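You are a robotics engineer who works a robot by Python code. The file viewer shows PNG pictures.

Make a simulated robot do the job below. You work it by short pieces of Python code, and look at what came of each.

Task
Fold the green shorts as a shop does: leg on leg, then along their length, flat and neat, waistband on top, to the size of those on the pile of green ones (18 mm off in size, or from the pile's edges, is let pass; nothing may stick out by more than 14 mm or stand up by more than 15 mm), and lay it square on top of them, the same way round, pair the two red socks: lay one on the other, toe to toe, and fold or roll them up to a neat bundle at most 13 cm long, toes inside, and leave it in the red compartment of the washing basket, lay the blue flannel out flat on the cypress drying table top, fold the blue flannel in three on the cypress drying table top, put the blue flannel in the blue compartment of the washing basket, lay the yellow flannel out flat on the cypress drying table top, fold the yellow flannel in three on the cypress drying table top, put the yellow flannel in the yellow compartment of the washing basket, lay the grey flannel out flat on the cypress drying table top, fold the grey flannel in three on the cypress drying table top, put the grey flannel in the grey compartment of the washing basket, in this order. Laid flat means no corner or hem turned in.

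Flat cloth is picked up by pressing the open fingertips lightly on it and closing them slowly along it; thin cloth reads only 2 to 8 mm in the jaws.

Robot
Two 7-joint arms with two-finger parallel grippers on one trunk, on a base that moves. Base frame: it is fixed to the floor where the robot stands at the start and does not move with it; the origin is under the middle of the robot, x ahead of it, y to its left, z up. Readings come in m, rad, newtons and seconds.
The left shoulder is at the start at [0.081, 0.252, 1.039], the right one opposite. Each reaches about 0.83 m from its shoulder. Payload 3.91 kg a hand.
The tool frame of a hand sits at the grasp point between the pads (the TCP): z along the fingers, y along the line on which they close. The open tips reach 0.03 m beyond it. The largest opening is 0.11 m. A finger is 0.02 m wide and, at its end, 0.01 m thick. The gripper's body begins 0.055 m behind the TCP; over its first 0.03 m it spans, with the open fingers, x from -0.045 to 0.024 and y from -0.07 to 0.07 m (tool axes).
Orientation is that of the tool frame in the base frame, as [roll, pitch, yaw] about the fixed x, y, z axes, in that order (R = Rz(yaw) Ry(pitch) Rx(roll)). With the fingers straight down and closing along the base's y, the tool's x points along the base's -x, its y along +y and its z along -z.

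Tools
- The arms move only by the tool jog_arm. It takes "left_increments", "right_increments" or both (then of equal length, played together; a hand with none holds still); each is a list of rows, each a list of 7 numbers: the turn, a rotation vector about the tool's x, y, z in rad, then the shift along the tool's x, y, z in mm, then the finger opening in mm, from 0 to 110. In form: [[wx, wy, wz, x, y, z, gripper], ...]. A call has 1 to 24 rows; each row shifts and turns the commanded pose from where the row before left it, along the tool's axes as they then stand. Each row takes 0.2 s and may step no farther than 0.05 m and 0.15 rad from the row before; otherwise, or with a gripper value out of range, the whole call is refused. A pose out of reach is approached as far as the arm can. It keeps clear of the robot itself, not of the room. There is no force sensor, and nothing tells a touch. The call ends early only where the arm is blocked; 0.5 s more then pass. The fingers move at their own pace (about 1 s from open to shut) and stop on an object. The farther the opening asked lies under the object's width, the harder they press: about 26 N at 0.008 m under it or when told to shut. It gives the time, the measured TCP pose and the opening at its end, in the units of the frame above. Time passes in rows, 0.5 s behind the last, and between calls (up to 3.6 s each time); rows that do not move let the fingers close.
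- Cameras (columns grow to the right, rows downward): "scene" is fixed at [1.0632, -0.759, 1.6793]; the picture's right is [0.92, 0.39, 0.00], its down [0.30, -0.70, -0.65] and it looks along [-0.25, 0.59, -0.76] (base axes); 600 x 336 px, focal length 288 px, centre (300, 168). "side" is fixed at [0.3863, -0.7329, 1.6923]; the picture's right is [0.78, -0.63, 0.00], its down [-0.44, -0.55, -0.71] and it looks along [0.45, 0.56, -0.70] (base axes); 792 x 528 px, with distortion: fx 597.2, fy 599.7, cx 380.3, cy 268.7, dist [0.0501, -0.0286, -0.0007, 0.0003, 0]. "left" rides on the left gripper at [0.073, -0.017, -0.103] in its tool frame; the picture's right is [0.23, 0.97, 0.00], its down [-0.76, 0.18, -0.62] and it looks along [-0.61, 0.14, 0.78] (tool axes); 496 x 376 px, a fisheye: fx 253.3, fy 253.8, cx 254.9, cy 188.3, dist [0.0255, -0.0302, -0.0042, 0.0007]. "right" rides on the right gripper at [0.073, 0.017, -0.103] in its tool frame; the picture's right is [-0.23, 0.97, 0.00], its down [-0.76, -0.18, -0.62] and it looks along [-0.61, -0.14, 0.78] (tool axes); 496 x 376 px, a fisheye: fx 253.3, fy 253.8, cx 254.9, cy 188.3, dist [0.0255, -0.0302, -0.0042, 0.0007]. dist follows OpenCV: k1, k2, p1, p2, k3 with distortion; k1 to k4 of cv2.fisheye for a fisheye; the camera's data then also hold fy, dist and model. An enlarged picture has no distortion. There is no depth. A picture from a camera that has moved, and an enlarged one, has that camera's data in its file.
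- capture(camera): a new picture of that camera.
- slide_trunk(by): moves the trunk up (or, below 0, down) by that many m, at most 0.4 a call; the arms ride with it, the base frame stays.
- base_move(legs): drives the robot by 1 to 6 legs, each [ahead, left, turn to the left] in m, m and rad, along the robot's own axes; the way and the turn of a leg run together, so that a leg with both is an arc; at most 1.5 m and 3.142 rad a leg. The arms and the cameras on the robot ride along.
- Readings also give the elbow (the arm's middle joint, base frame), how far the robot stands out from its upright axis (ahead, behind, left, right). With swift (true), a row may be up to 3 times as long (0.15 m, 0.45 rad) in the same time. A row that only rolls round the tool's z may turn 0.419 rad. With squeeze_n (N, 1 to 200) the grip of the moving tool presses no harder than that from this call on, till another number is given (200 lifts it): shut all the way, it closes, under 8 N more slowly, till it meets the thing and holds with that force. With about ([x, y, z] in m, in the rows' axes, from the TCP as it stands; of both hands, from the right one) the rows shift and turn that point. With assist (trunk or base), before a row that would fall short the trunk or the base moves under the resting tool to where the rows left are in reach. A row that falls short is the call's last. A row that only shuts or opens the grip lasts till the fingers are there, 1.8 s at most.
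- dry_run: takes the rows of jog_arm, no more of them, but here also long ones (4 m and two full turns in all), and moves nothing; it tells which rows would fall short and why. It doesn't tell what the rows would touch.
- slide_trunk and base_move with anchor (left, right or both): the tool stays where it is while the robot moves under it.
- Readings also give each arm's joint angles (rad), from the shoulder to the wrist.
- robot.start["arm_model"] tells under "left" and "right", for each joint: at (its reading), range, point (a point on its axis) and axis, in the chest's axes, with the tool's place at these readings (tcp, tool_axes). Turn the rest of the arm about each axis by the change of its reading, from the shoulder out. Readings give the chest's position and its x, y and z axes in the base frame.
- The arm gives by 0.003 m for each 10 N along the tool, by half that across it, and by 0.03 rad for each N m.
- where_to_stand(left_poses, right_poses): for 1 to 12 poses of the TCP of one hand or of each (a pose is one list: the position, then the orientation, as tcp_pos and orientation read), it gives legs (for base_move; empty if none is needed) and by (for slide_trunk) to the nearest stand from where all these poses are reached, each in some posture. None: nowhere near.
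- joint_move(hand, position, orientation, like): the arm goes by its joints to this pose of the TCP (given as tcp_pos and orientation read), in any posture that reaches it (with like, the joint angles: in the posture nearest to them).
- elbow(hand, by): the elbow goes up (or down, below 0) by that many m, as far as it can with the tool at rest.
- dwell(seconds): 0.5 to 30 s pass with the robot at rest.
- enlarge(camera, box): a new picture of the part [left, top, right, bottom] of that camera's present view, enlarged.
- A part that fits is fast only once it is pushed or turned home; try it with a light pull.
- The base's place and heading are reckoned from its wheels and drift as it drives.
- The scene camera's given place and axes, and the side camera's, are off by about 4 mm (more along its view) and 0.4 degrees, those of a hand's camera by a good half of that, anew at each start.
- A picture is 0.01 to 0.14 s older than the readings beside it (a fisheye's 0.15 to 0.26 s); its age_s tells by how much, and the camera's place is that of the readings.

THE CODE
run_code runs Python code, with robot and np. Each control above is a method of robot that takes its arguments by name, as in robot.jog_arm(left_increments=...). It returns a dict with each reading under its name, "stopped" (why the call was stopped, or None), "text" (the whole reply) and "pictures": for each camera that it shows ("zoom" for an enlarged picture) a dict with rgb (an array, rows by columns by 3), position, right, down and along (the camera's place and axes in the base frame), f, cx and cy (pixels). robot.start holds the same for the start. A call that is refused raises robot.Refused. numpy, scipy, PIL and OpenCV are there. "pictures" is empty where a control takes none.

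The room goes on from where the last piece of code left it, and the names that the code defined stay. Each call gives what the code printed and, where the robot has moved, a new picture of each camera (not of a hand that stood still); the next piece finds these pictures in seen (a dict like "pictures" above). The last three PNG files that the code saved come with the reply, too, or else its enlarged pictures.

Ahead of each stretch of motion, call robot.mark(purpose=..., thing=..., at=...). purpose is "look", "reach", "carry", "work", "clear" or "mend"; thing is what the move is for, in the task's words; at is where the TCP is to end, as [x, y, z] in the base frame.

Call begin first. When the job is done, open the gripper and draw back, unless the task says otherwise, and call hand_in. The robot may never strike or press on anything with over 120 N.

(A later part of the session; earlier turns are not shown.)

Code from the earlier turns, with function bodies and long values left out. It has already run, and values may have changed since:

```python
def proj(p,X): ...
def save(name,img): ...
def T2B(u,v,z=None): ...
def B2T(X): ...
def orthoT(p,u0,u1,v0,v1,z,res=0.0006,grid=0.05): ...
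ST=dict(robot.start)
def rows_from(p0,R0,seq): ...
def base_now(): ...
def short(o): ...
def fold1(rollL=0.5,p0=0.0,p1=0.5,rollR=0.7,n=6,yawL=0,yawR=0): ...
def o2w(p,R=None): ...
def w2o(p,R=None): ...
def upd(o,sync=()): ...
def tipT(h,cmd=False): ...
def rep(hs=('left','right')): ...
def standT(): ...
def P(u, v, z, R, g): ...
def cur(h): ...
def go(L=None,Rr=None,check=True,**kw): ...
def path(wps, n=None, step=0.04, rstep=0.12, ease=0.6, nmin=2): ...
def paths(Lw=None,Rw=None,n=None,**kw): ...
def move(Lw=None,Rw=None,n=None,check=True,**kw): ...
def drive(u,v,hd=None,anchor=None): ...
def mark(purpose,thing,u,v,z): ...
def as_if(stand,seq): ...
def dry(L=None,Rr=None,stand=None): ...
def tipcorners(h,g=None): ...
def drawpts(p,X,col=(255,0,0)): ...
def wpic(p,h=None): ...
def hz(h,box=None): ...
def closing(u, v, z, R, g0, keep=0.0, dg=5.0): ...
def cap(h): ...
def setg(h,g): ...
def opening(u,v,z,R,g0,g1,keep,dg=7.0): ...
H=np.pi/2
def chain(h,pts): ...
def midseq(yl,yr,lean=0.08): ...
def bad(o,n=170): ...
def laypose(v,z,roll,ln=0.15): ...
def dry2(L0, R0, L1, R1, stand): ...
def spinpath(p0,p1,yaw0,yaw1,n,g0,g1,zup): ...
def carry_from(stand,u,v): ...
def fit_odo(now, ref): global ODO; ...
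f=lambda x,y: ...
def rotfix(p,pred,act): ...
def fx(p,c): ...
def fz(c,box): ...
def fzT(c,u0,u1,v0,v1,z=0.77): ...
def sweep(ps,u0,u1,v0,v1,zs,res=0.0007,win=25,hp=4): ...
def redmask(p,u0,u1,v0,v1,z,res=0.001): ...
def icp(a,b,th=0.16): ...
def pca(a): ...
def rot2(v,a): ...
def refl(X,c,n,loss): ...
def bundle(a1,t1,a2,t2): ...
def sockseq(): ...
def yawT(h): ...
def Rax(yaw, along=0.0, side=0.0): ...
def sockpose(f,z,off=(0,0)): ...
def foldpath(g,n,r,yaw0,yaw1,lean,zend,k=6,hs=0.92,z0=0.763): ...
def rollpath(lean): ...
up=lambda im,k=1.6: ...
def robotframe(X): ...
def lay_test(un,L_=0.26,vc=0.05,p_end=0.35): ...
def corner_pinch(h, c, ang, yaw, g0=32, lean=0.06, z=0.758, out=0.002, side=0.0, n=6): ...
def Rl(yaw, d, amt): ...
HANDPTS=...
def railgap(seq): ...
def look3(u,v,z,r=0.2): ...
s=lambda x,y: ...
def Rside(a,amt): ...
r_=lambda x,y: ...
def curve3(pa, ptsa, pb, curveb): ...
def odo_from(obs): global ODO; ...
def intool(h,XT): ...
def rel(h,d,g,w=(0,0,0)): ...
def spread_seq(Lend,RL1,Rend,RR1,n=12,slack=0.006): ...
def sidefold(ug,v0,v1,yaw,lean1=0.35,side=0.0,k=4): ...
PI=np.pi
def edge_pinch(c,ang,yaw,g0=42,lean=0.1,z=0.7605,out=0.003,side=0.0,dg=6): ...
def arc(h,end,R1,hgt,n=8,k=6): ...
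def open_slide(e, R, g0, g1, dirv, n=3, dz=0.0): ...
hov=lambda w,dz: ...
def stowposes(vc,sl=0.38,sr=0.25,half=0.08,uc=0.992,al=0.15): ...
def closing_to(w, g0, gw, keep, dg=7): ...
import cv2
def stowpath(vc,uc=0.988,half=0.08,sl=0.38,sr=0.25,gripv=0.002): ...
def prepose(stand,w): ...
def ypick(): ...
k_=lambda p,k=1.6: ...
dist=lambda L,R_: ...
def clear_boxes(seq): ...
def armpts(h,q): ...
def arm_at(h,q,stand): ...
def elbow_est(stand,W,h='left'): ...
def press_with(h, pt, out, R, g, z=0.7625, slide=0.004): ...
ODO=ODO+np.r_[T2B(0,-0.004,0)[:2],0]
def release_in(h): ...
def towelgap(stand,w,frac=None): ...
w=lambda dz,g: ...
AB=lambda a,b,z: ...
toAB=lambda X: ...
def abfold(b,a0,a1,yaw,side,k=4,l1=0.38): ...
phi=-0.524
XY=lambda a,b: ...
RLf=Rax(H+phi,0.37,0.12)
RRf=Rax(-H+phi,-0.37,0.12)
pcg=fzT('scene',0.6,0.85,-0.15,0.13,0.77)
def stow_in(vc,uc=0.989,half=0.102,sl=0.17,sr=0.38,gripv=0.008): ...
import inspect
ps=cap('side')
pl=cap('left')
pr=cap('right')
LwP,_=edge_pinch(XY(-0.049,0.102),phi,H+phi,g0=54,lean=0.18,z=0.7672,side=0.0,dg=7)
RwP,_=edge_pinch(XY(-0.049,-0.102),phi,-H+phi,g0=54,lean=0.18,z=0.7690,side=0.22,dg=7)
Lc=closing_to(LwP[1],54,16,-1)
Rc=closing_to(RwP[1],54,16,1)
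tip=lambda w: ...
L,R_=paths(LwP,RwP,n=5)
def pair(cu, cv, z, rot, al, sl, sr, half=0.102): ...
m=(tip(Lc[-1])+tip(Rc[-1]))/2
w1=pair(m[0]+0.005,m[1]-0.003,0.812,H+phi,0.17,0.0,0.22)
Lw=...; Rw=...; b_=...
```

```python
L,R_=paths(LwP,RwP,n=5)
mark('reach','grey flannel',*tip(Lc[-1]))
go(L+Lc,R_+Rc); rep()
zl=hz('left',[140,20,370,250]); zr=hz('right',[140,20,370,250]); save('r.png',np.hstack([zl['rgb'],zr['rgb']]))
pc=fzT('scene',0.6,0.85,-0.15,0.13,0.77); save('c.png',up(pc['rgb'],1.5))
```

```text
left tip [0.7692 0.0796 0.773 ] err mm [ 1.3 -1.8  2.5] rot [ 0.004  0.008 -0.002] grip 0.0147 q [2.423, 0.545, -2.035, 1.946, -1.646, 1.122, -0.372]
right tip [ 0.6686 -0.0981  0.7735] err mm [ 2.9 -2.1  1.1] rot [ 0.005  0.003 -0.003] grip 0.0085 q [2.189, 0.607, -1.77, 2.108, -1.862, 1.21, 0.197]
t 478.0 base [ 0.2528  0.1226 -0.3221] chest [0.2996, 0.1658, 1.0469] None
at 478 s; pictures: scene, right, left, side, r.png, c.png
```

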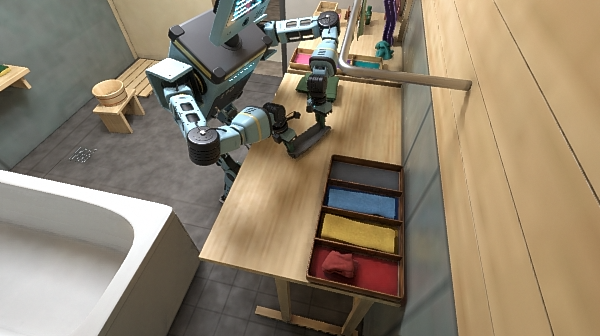

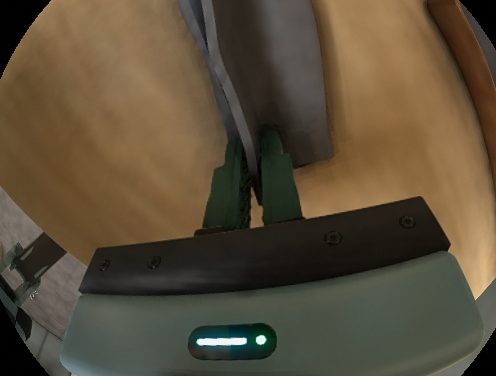

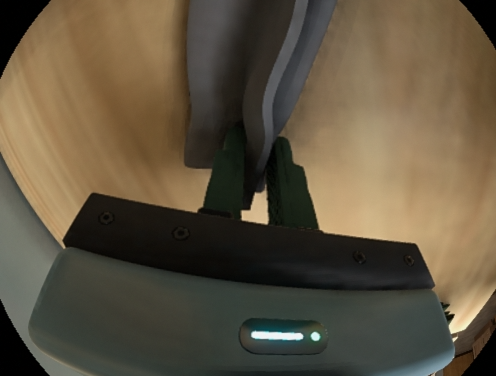

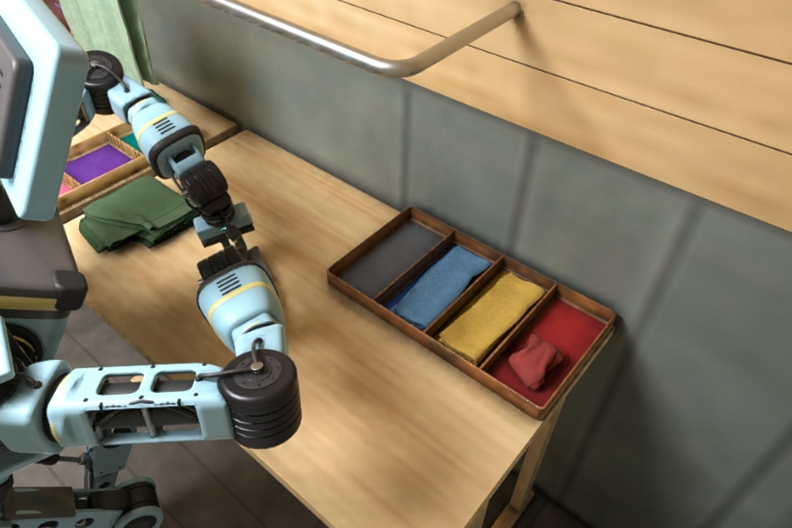

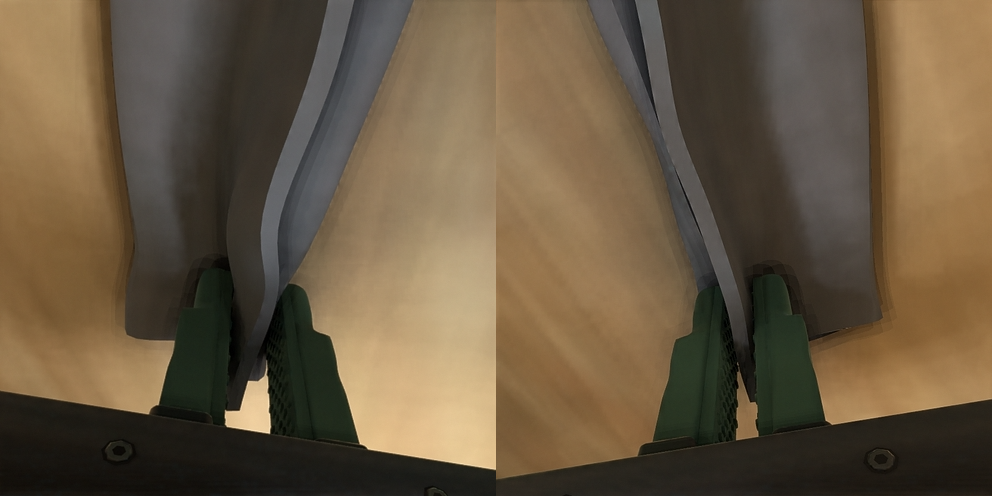

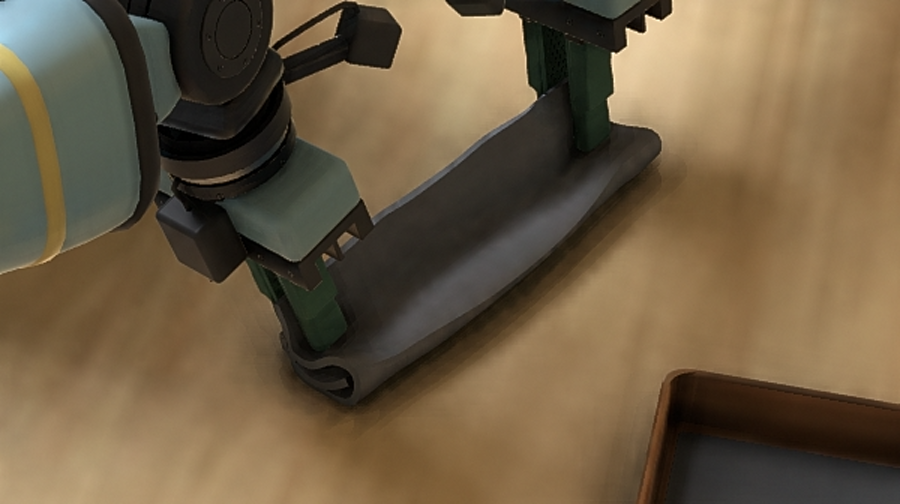

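```python
w1=pair(m[0]+0.005,m[1]-0.003,0.812,H+phi,0.17,0.0,0.22)
w2=pair(0.79,0.0,0.895,0.4,0.12,0.1,0.3)
wm=pair(0.745,-0.008,0.865,0.82,0.15,0.04,0.25)
L,R_=paths([w1[0],wm[0],w2[0]],[w1[1],wm[1],w2[1]],n=9)
print(len(L),dist(L,R_),bad(dry(L,R_)),clear_boxes(L),clear_boxes(R_))
mark('carry','grey flannel',*tip(w2[0]))
go(L,R_); rep()
print('elbow now',arm_at('left',ST['left_joint angles'],standT())[3:6].round(3))
zl=hz('left',[140,20,370,250]); zr=hz('right',[140,20,370,250]); save('r.png',np.hstack([zl['rgb'],zr['rgb']]))
pc=fzT('scene',0.65,0.93,-0.1,0.1,0.86); save('c.png',up(pc['rgb'],1.5))
```

```text
9 [0.204, 0.204, 0.203, 0.204, 0.204, 0.204, 0.204, 0.204, 0.204] {} {'pile': 0.102, 'basket': 0.164} {'pile': 0.272, 'basket': 0.154}
left tip [0.8849 0.0391 0.8934] err mm [ 1.2 -0.4 -1.6] rot [ 0.     0.002 -0.   ] grip 0.0119 q [2.477, 0.389, -1.862, 1.36, -1.354, 1.365, -1.492]
right tip [ 0.6995 -0.0416  0.8951] err mm [ 3.8 -1.   0.2] rot [ 0.003  0.003 -0.004] grip 0.0073 q [2.398, 0.375, -1.618, 1.986, -1.658, 1.421, 0.911]
t 480.7 base [ 0.2528  0.1226 -0.3221] chest [0.2971, 0.1635, 1.0491] None
elbow now [[0.727 0.333 1.13 ]
 [0.786 0.249 1.13 ]
 [0.854 0.053 1.111]]
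at 481 s; pictures: scene, right, left, side, r.png, c.png
```

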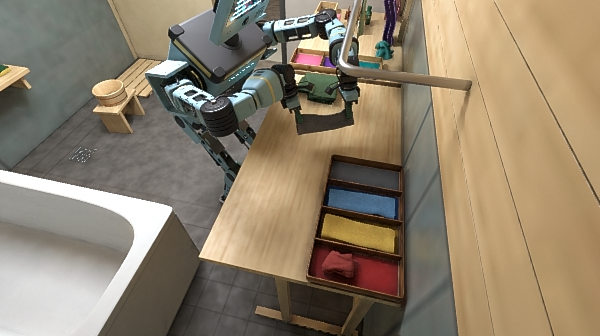

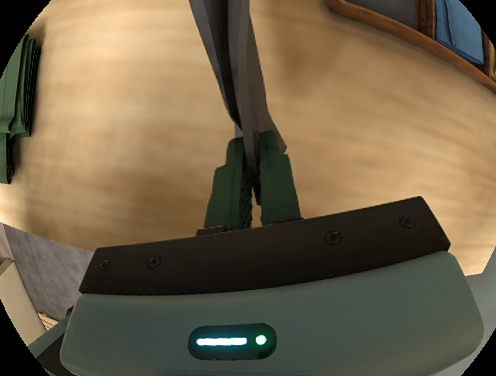

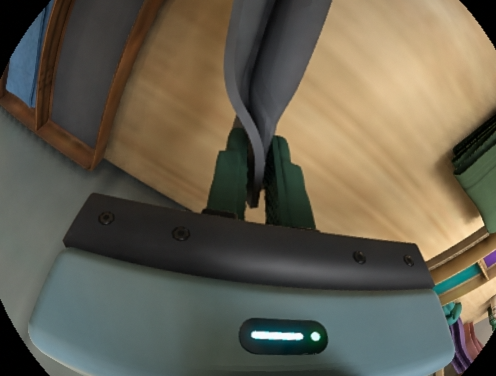

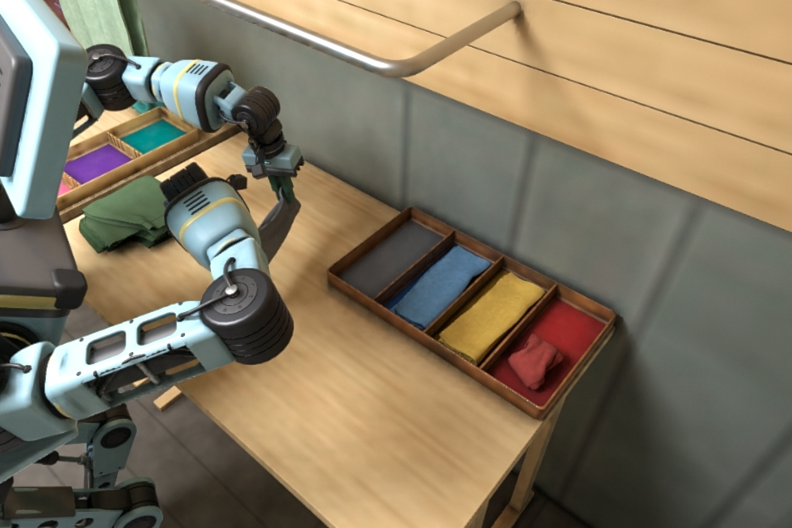

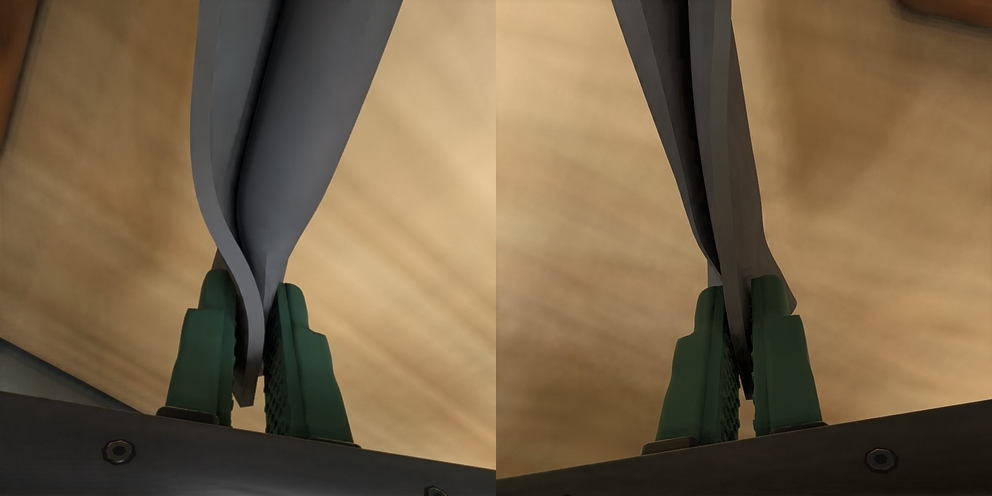

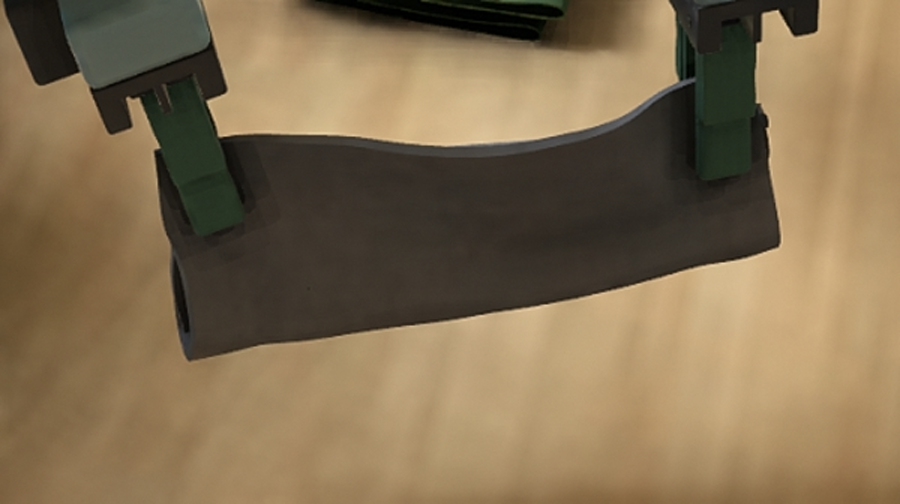

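```python
Lw,Rw=stow_in(-0.176)
print(bad(dry(Lw,Rw,stand=(0.37,0.01,-0.5)),200))
mark('carry','grey flannel',0.976,-0.184,0.895)
drive(0.37,0.01,-0.5); rep()
pl=cap('left'); pr=cap('right')
save('l.png',np.hstack([orthoT(pl,0.8,1.17,-0.42,-0.02,0.798),orthoT(pr,0.8,1.17,-0.42,-0.02,0.798)]))
z1=fzT('scene',0.74,1.02,-0.28,-0.12,0.87); im=z1['rgb'].copy()
for h in ('left','right'):
    for q in np.atleast_2d(proj(z1,np.array(tipcorners(h)))): cv2.circle(im,(int(round(q[0])),int(round(q[1]))),1,(255,0,0),-1)
save('c.png',up(im,1.6))
```

```text
{}
left tip [ 0.9784 -0.1884  0.8942] err mm [0. 0. 0.] rot [0. 0. 0.] grip 0.0106 q [2.475, 0.384, -1.862, 1.349, -1.351, 1.37, -1.494]
right tip [ 0.779  -0.2346  0.894 ] err mm [0. 0. 0.] rot [0. 0. 0.] grip 0.0072 q [2.398, 0.377, -1.618, 1.988, -1.658, 1.421, 0.911]
t 483.1 base [ 0.3676  0.0099 -0.5051] chest [0.4373, 0.0733, 1.0493] None
at 484 s; pictures: scene, right, left, side, l.png, c.png
```

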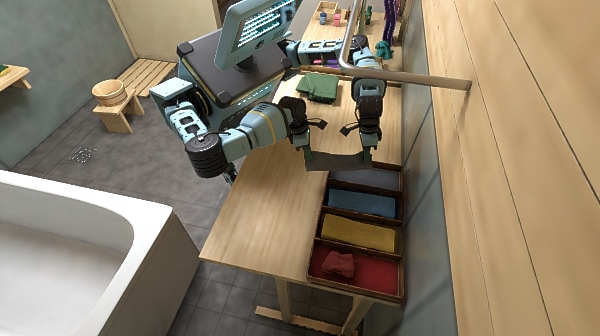

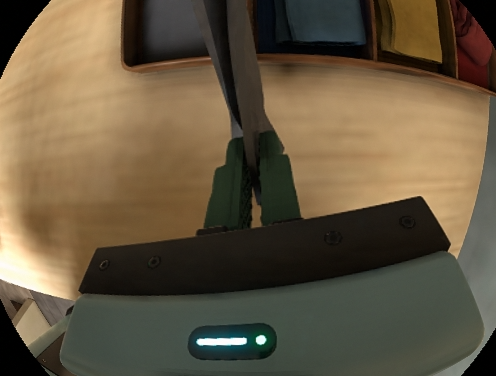

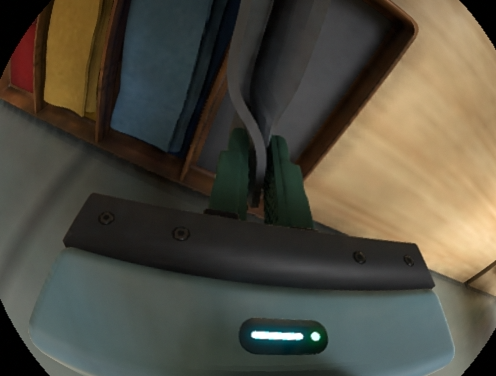

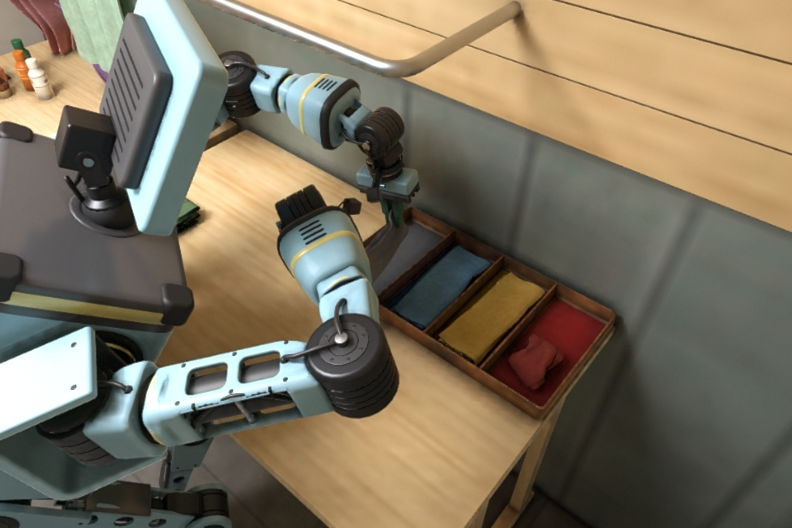

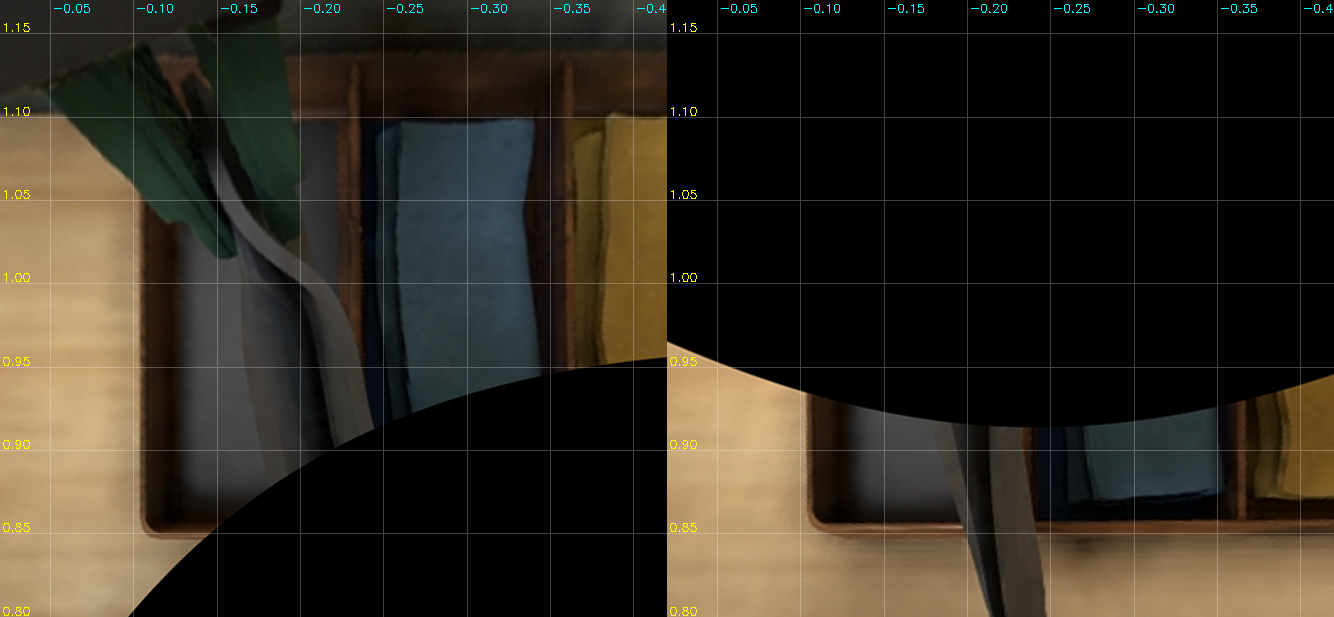

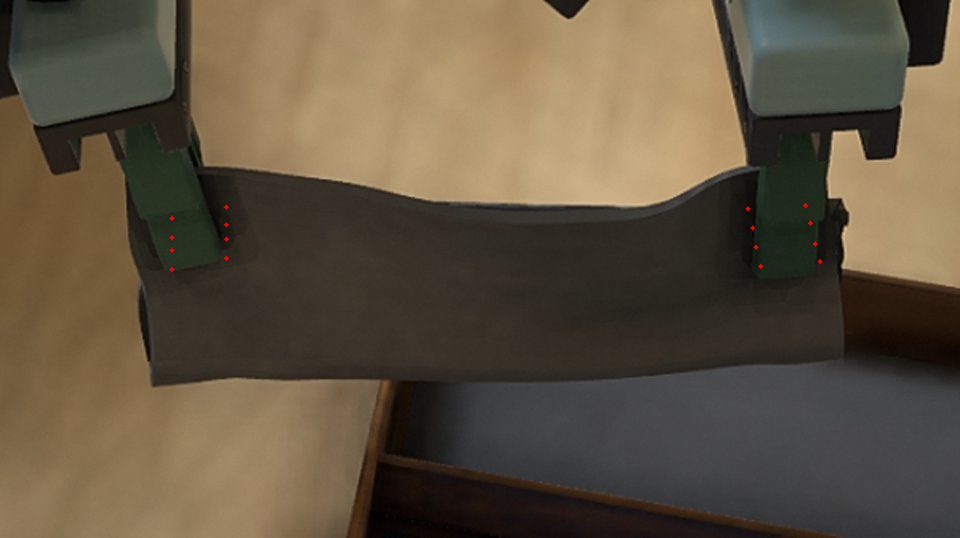

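```python
ODO=ODO+np.r_[T2B(-0.002,-0.006,0)[:2],0]
Lw,Rw=stow_in(-0.176,uc=0.989,half=0.1025,sl=0.18,sr=0.36,gripv=0.008)
L,R_=paths(Lw[:2],Rw[:2],n=7); L+=path(Lw[1:],n=5,ease=0.3); R_+=path(Rw[1:],n=5,ease=0.3)
b_=bad(dry(L,R_),300); print(b_, max(B2T(p+HANDPTS@R.T)[:,0].max() for p,R,g in L), dist(L,R_))
for a,b in zip(L,R_): print(tip(a).round(3),tip(b).round(3))
assert not b_
mark('carry','grey flannel',*tip(Lw[-1]))
go(L,R_); rep()
zl=hz('left',[140,20,370,250]); zr=hz('right',[140,20,370,250]); save('r.png',np.hstack([zl['rgb'],zr['rgb']]))
pc=fzT('scene',0.84,1.14,-0.25,-0.10,0.79); save('c.png',up(pc['rgb'],1.5))
```

```text
{} 1.1269049445685033 [0.204, 0.204, 0.205, 0.206, 0.206, 0.206, 0.205, 0.205, 0.205, 0.205, 0.205, 0.205]
[ 0.991 -0.195  0.894] [ 0.79  -0.231  0.894]
[ 1.013 -0.196  0.892] [ 0.81  -0.219  0.892]
[ 1.037 -0.198  0.886] [ 0.832 -0.207  0.887]
[ 1.058 -0.201  0.879] [ 0.852 -0.202  0.88 ]
[ 1.075 -0.203  0.868] [ 0.868 -0.203  0.87 ]
[ 1.086 -0.206  0.852] [ 0.88  -0.206  0.854]
[ 1.092 -0.207  0.84 ] [ 0.886 -0.207  0.841]
[ 1.092 -0.205  0.828] [ 0.887 -0.205  0.829]
[ 1.092 -0.2    0.814] [ 0.887 -0.2    0.815]
[ 1.092 -0.191  0.802] [ 0.887 -0.191  0.803]
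[ 1.092 -0.18   0.793] [ 0.887 -0.18   0.794]
[ 1.092 -0.168  0.787] [ 0.886 -0.168  0.788]
left tip [ 1.0915 -0.1667  0.7867] err mm [-0.4  1.4 -0.4] rot [-0.005 -0.005  0.001] grip 0.0105 q [2.222, 0.445, -1.843, 1.07, -1.473, 1.11, -2.012]
right tip [ 0.8863 -0.1657  0.7906] err mm [-0.7  2.2  2.6] rot [ 0.    -0.002 -0.003] grip 0.0072 q [2.234, -0.086, -1.799, 1.475, -1.899, 1.363, 1.134]
t 489.0 base [ 0.3658  0.0038 -0.5071] chest [0.4376, 0.0732, 1.0493] None
at 489 s; pictures: scene, right, left, side, r.png, c.png
```

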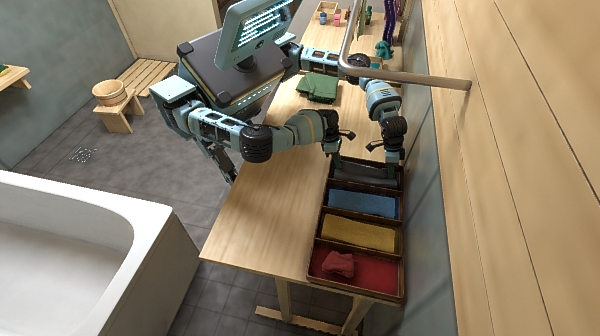

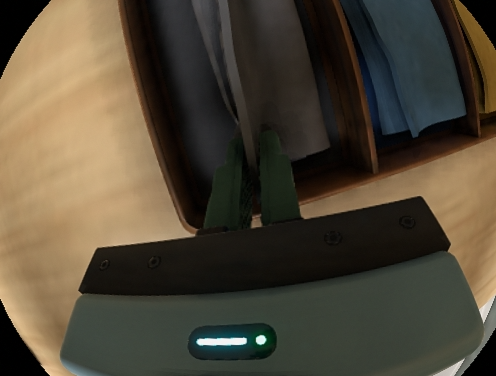

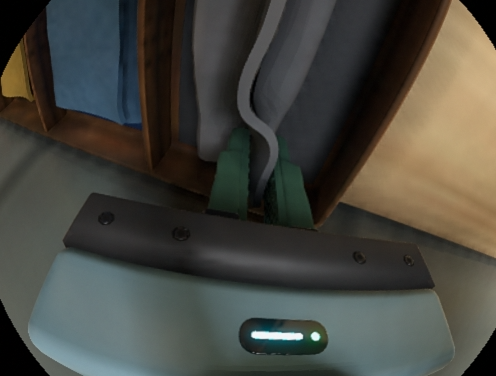

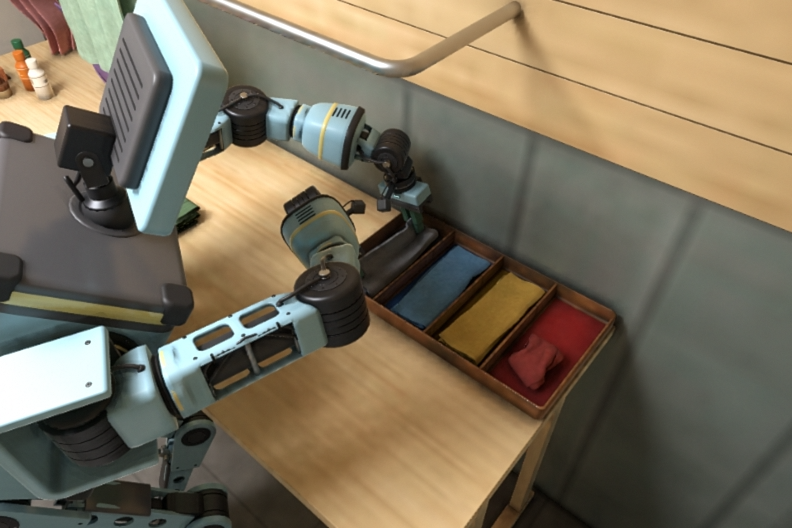

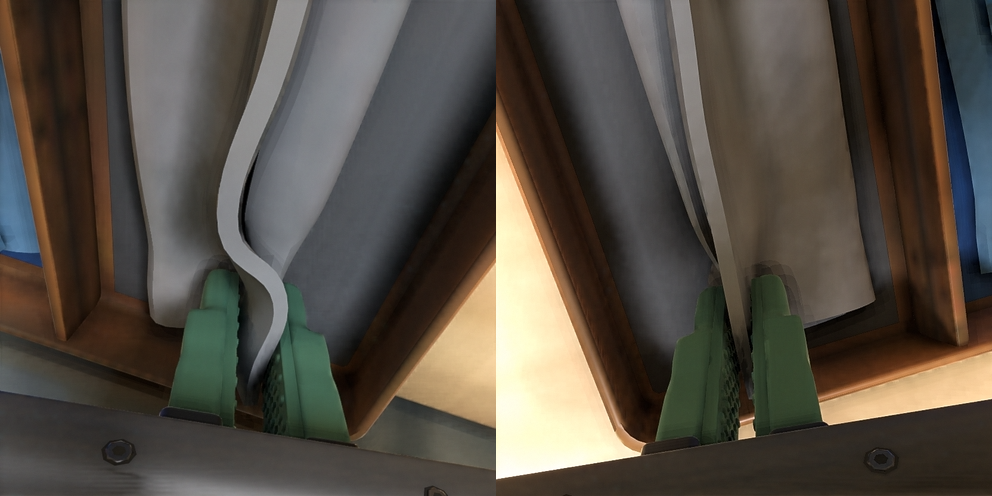

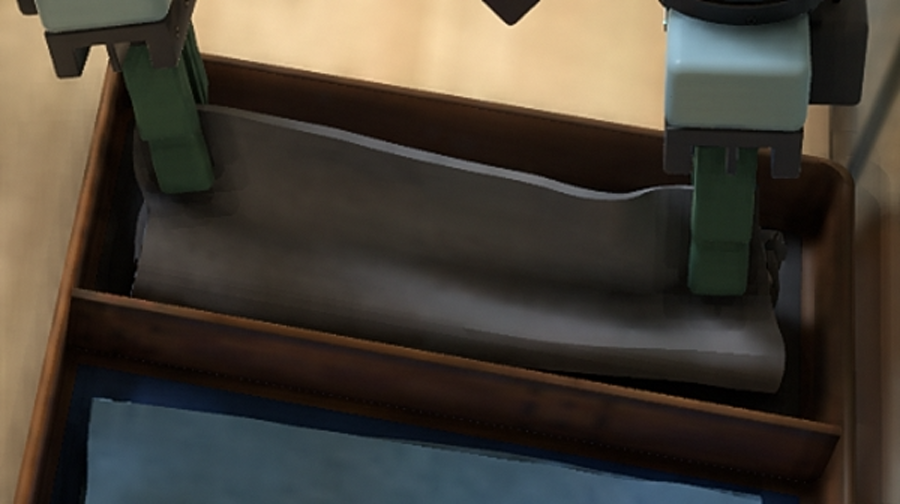

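```python
eL=tipT('left',True); eR=tipT('right',True)
def release_in2(h):
    e=tipT(h,True); R=cur(h)[1]
    return [P(e[0],e[1]+dv,e[2]+dz,R,g) for g,dv,dz in ((20,0.005,0.002),(32,0.010,0.008),(44,0.016,0.020))]
L=release_in2('left'); R_=release_in2('right')
L+=path([L[-1],P(eL[0]-0.004,eL[1]+0.034,0.820,cur('left')[1],50),P(eL[0]-0.018,eL[1]+0.055,0.845,Rax(0.04,0.19,-0.18),52),P(eL[0]-0.05,eL[1]+0.07,0.89,Rax(0.12,0.12,-0.18),54)],n=6,ease=0.3)
R_+=path([R_[-1],P(eR[0]-0.003,eR[1]+0.034,0.822,cur('right')[1],50),P(eR[0]-0.018,eR[1]+0.050,0.847,Rax(-PI+0.04,-0.19,0.36),52),P(eR[0]-0.06,eR[1]+0.055,0.89,Rax(-PI+0.14,-0.12,0.33),54)],n=6,ease=0.3)
def wallgap(seq):
    out=[]
    for p,R,g in seq:
        tips=np.array([[sx*0.01,sy*(g/2000+t),zz] for sx in(-1,1) for sy in(-1,1) for t,zz in((0,0.03),(0.01,0.03),(0.013,0.02),(0.016,0.008),(0.02,-0.03))])
        X=B2T(p+tips@R.T)
        d=np.c_[np.maximum(0,np.maximum(-0.114-X[:,1],X[:,1]+0.106)),np.maximum(0,X[:,2]-0.801)]
        out.append(round(float(np.linalg.norm(d,axis=1).min()),3))
    return out
print(wallgap(L),wallgap(R_),bad(dry(L,R_),300),max(B2T(p+HANDPTS@R.T)[:,0].max() for p,R,g in L))
for a,b in zip(L,R_): print(tip(a).round(3),tip(b).round(3),a[2])
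```

```text
[0.019, 0.011, 0.007, 0.006, 0.022, 0.041, 0.059, 0.077, 0.09] [0.019, 0.01, 0.006, 0.006, 0.023, 0.041, 0.058, 0.073, 0.085] {} 1.126904068148836
[ 1.092 -0.163  0.789] [ 0.886 -0.163  0.79 ] 20.0
[ 1.091 -0.158  0.795] [ 0.887 -0.158  0.796] 32.0
[ 1.092 -0.152  0.807] [ 0.886 -0.152  0.808] 44.0
[ 1.089 -0.139  0.816] [ 0.885 -0.138  0.818] 48.23915887460986
[ 1.083 -0.125  0.829] [ 0.879 -0.126  0.832] 50.746162889097846
[ 1.074 -0.113  0.845] [ 0.867 -0.118  0.849] 51.97676064759176
[ 1.063 -0.106  0.861] [ 0.853 -0.114  0.864] 52.746613666759124
[ 1.051 -0.101  0.877] [ 0.839 -0.113  0.879] 53.44045252980318
[ 1.041 -0.098  0.89 ] [ 0.826 -0.113  0.89 ] 54.0
at 489 s; pictures: scene, side
```

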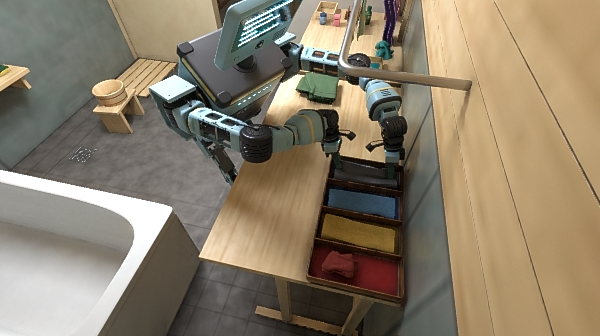

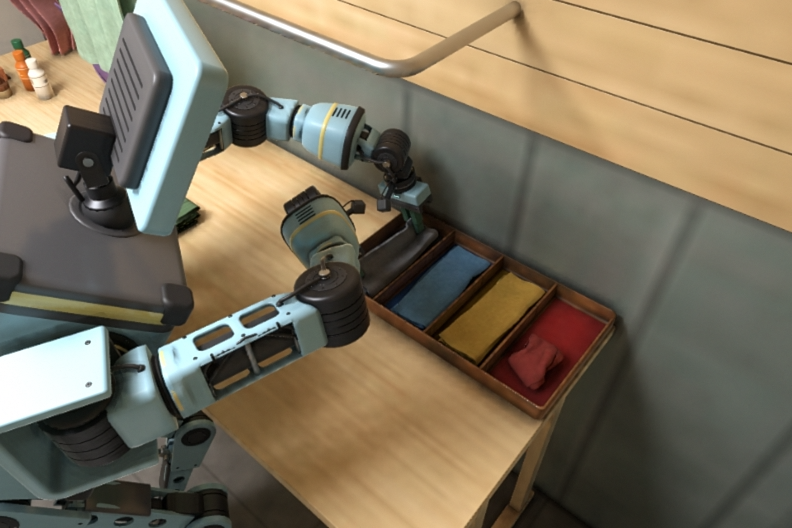

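```python
for S in (L,R_):
    S[2]=hov(S[2],0.002); S[3]=hov(S[3],0.003); S[4]=hov(S[4],0.001)
print(wallgap(L),wallgap(R_))
mark('clear','grey flannel',*tip(L[-1]))
go(L,R_); rep()
pc=fzT('scene',0.84,1.14,-0.25,-0.10,0.79); save('c.png',up(pc['rgb'],1.5))
pl=cap('left'); pr=cap('right')
save('l.png',np.hstack([up(pl['rgb'],1.4),up(pr['rgb'],1.4)]))
ps=fzT('side',0.84,1.14,-0.25,-0.10,0.78); save('s.png',up(ps['rgb'],1.3))
```

```text
[0.019, 0.011, 0.007, 0.009, 0.023, 0.041, 0.059, 0.077, 0.09] [0.019, 0.01, 0.007, 0.009, 0.023, 0.041, 0.058, 0.073, 0.085]
left tip [ 1.0424 -0.0999  0.8892] err mm [ 1.3 -1.5 -0.8] rot [-0.002 -0.001 -0.002] grip 0.0538 q [2.48, 0.637, -1.881, 1.452, -1.456, 1.342, -1.731]
right tip [ 0.8275 -0.1125  0.8918] err mm [0.8 0.9 1.8] rot [-0.004 -0.002 -0.002] grip 0.0545 q [2.365, -0.04, -1.585, 1.689, -1.717, 1.484, 1.107]
t 491.6 base [ 0.3658  0.0037 -0.5071] chest [0.4377, 0.0729, 1.0496] None
at 492 s; pictures: scene, right, left, side, c.png, l.png, s.png
```

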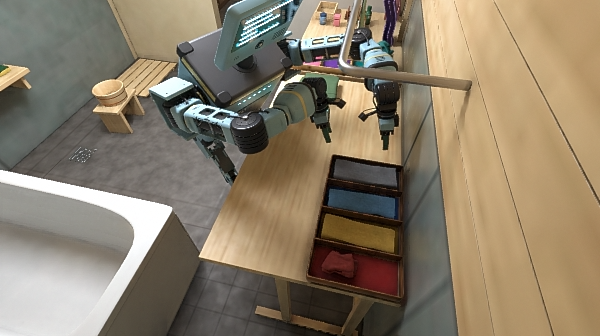

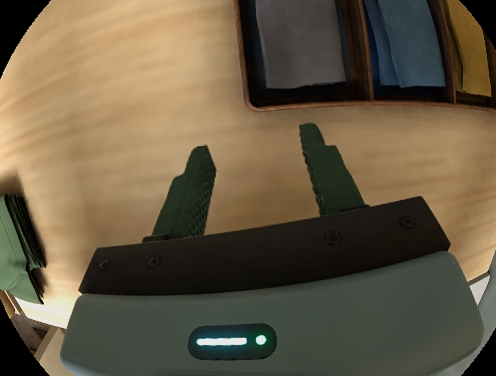

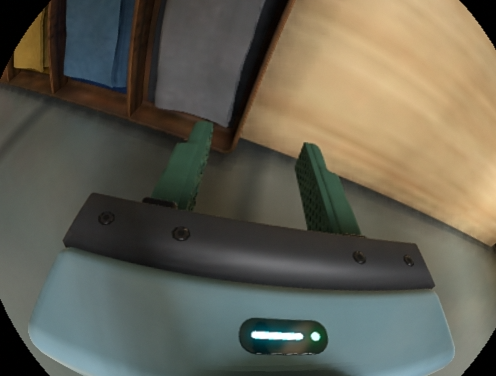

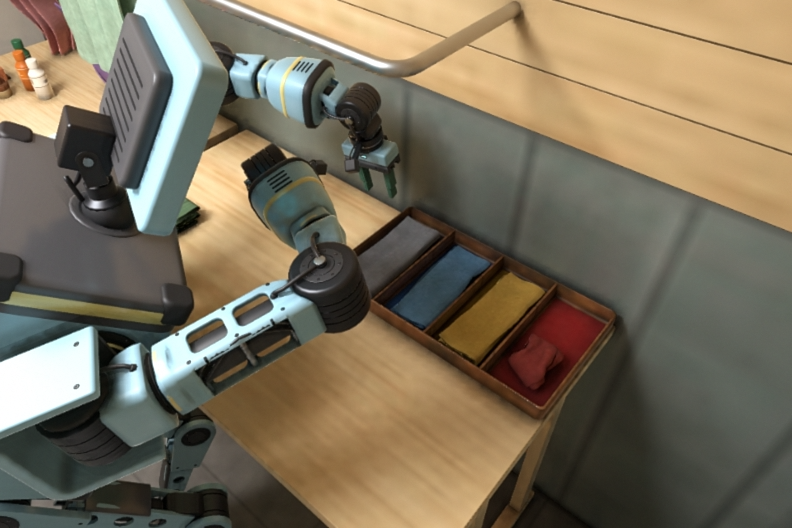

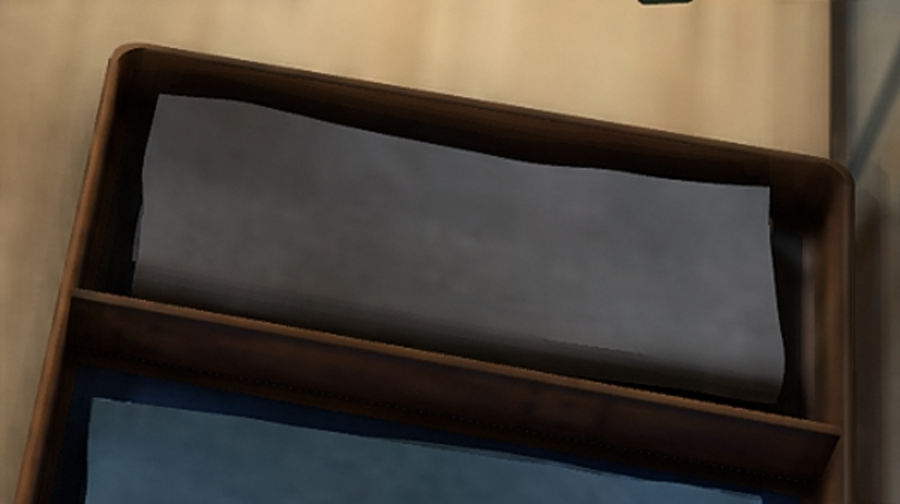

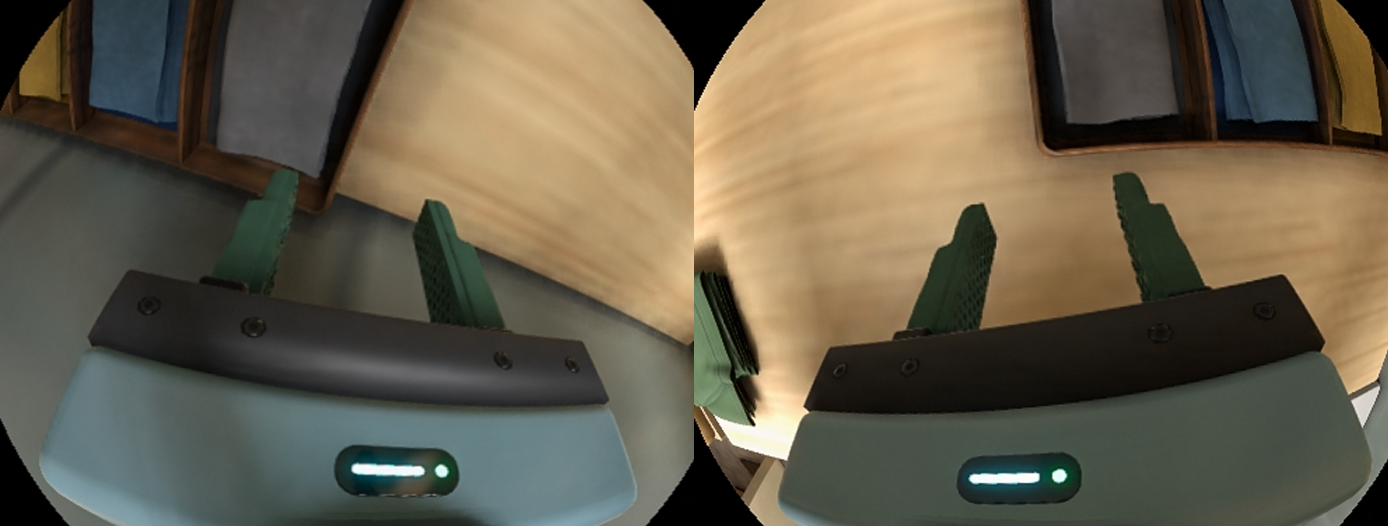

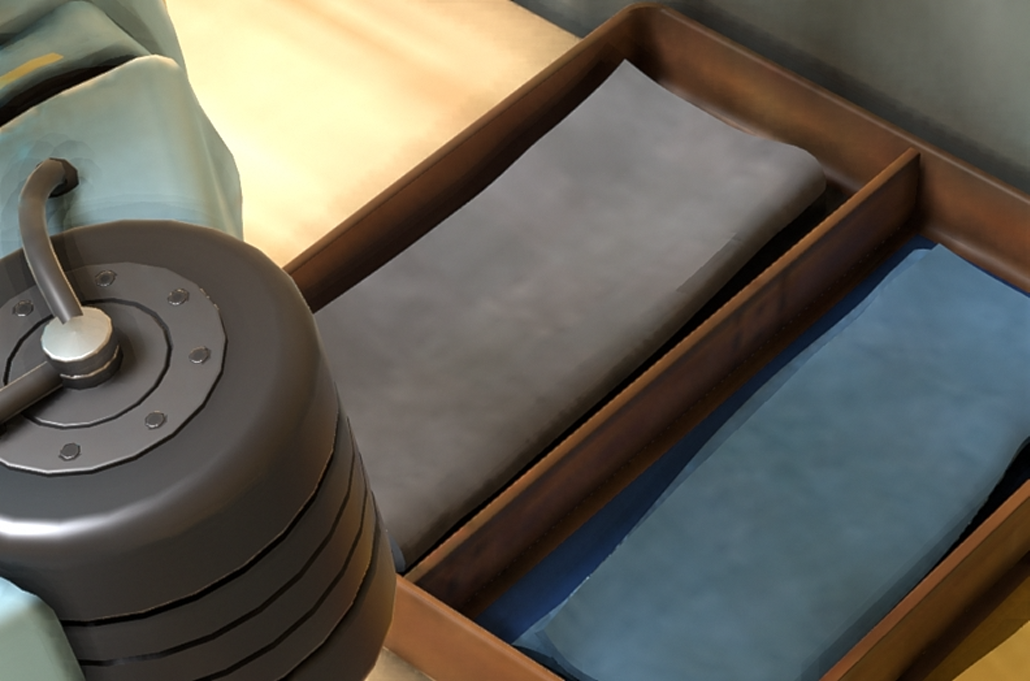

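```python
pb=fzT('scene',0.84,1.14,-0.64,-0.10,0.79); save('a.png',up(pb['rgb'],1.8))
psk=fzT('side',0.84,1.14,-0.64,-0.24,0.79); save('b.png',up(psk['rgb'],1.4))
z=hz('right',[0,160,150,330]); zl=hz('left',[0,0,200,150]); 
print(z['rgb'].shape,zl['rgb'].shape)
save('c.png',np.vstack([z['rgb'][:, :496] if z['rgb'].shape[1]>=496 else np.pad(z['rgb'],((0,0),(0,496-z['rgb'].shape[1]),(0,0))),zl['rgb'][:,:496]]))
```

```text
(496, 496, 3) (496, 496, 3)
at 492 s; pictures: a.png, b.png, c.png
```

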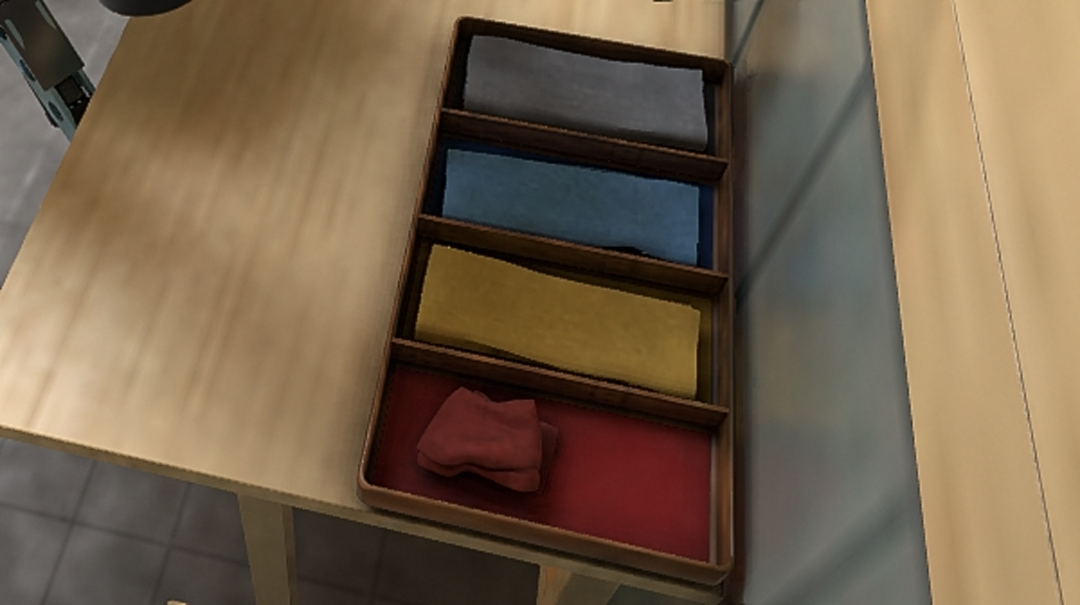

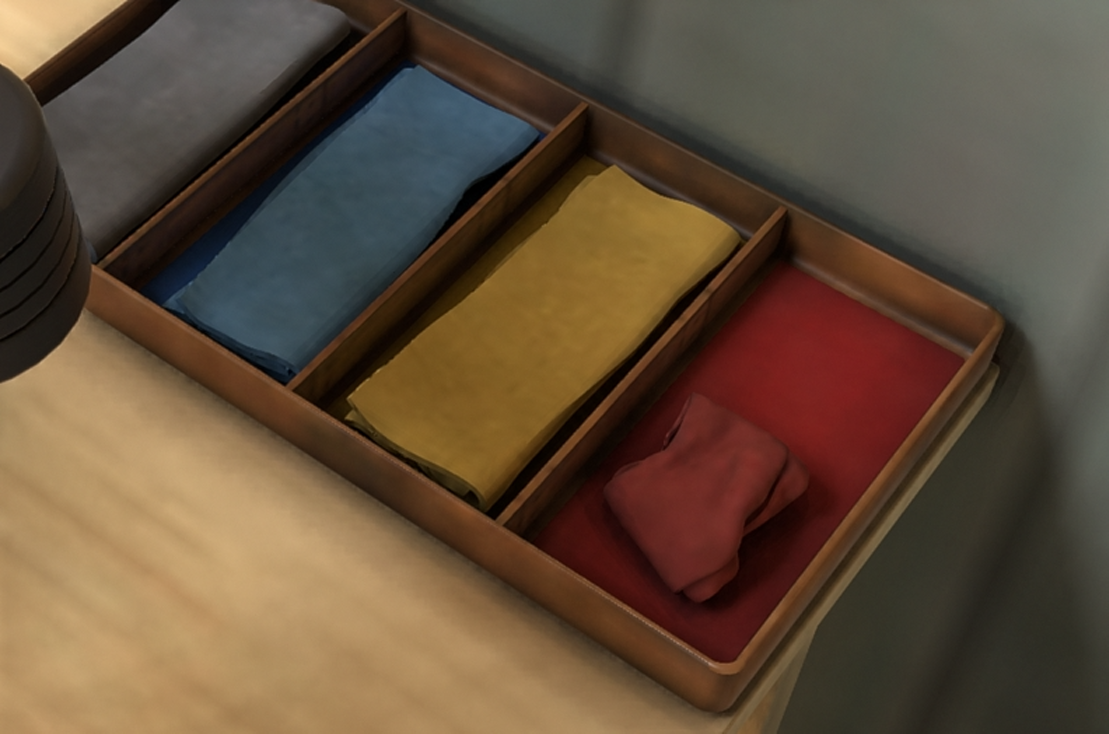

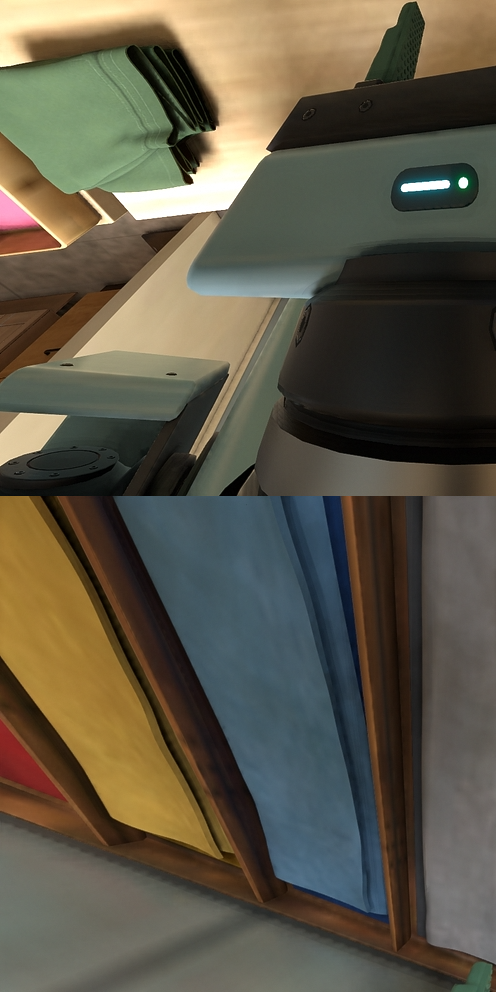

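```python
s0=standT(); dvec=-0.27*np.array([np.cos(s0[2]),np.sin(s0[2])]); e=tipT('left')
print('elbow',arm_at('left',ST['left_joint angles'],s0)[3:6].round(3))
mark('clear','grey flannel',e[0]+dvec[0],e[1]+dvec[1],e[2]+0.03)
o=upd(robot.base_move(legs=[[-0.27,0,0]]),sync=('left','right')); rep()
p1=fzT('scene',0.56,0.84,0.24,0.49,0.8); save('a.png',up(p1['rgb'],1.6))
p2=fzT('side',0.56,0.84,0.24,0.49,0.8); save('b.png',up(p2['rgb'],1.3))
s_now=cap('side'); c_now=cap('scene')
st=robot.start['pictures']
save('c.png',np.vstack([np.hstack([st['side']['rgb'],s_now['rgb']]),np.hstack([cv2.resize(np.ascontiguousarray(st['scene']['rgb']),(792,444)),cv2.resize(np.ascontiguousarray(c_now['rgb']),(792,444))])]))
```

```text
elbow [[ 0.881  0.208  1.12 ]
 [ 0.938  0.123  1.12 ]
 [ 1.    -0.076  1.104]]
left tip [0.7985 0.0374 0.891 ] err mm [0. 0. 0.] rot [0. 0. 0.] grip 0.0538 q [2.48, 0.637, -1.881, 1.452, -1.457, 1.342, -1.73]
right tip [0.5843 0.0224 0.8927] err mm [0. 0. 0.] rot [0. 0. 0.] grip 0.0545 q [2.365, -0.04, -1.585, 1.691, -1.719, 1.484, 1.107]
t 493.4 base [ 0.1231  0.1379 -0.5041] chest [0.1674, 0.1424, 1.0504] None
at 493 s; pictures: scene, right, left, side, a.png, b.png, c.png
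```

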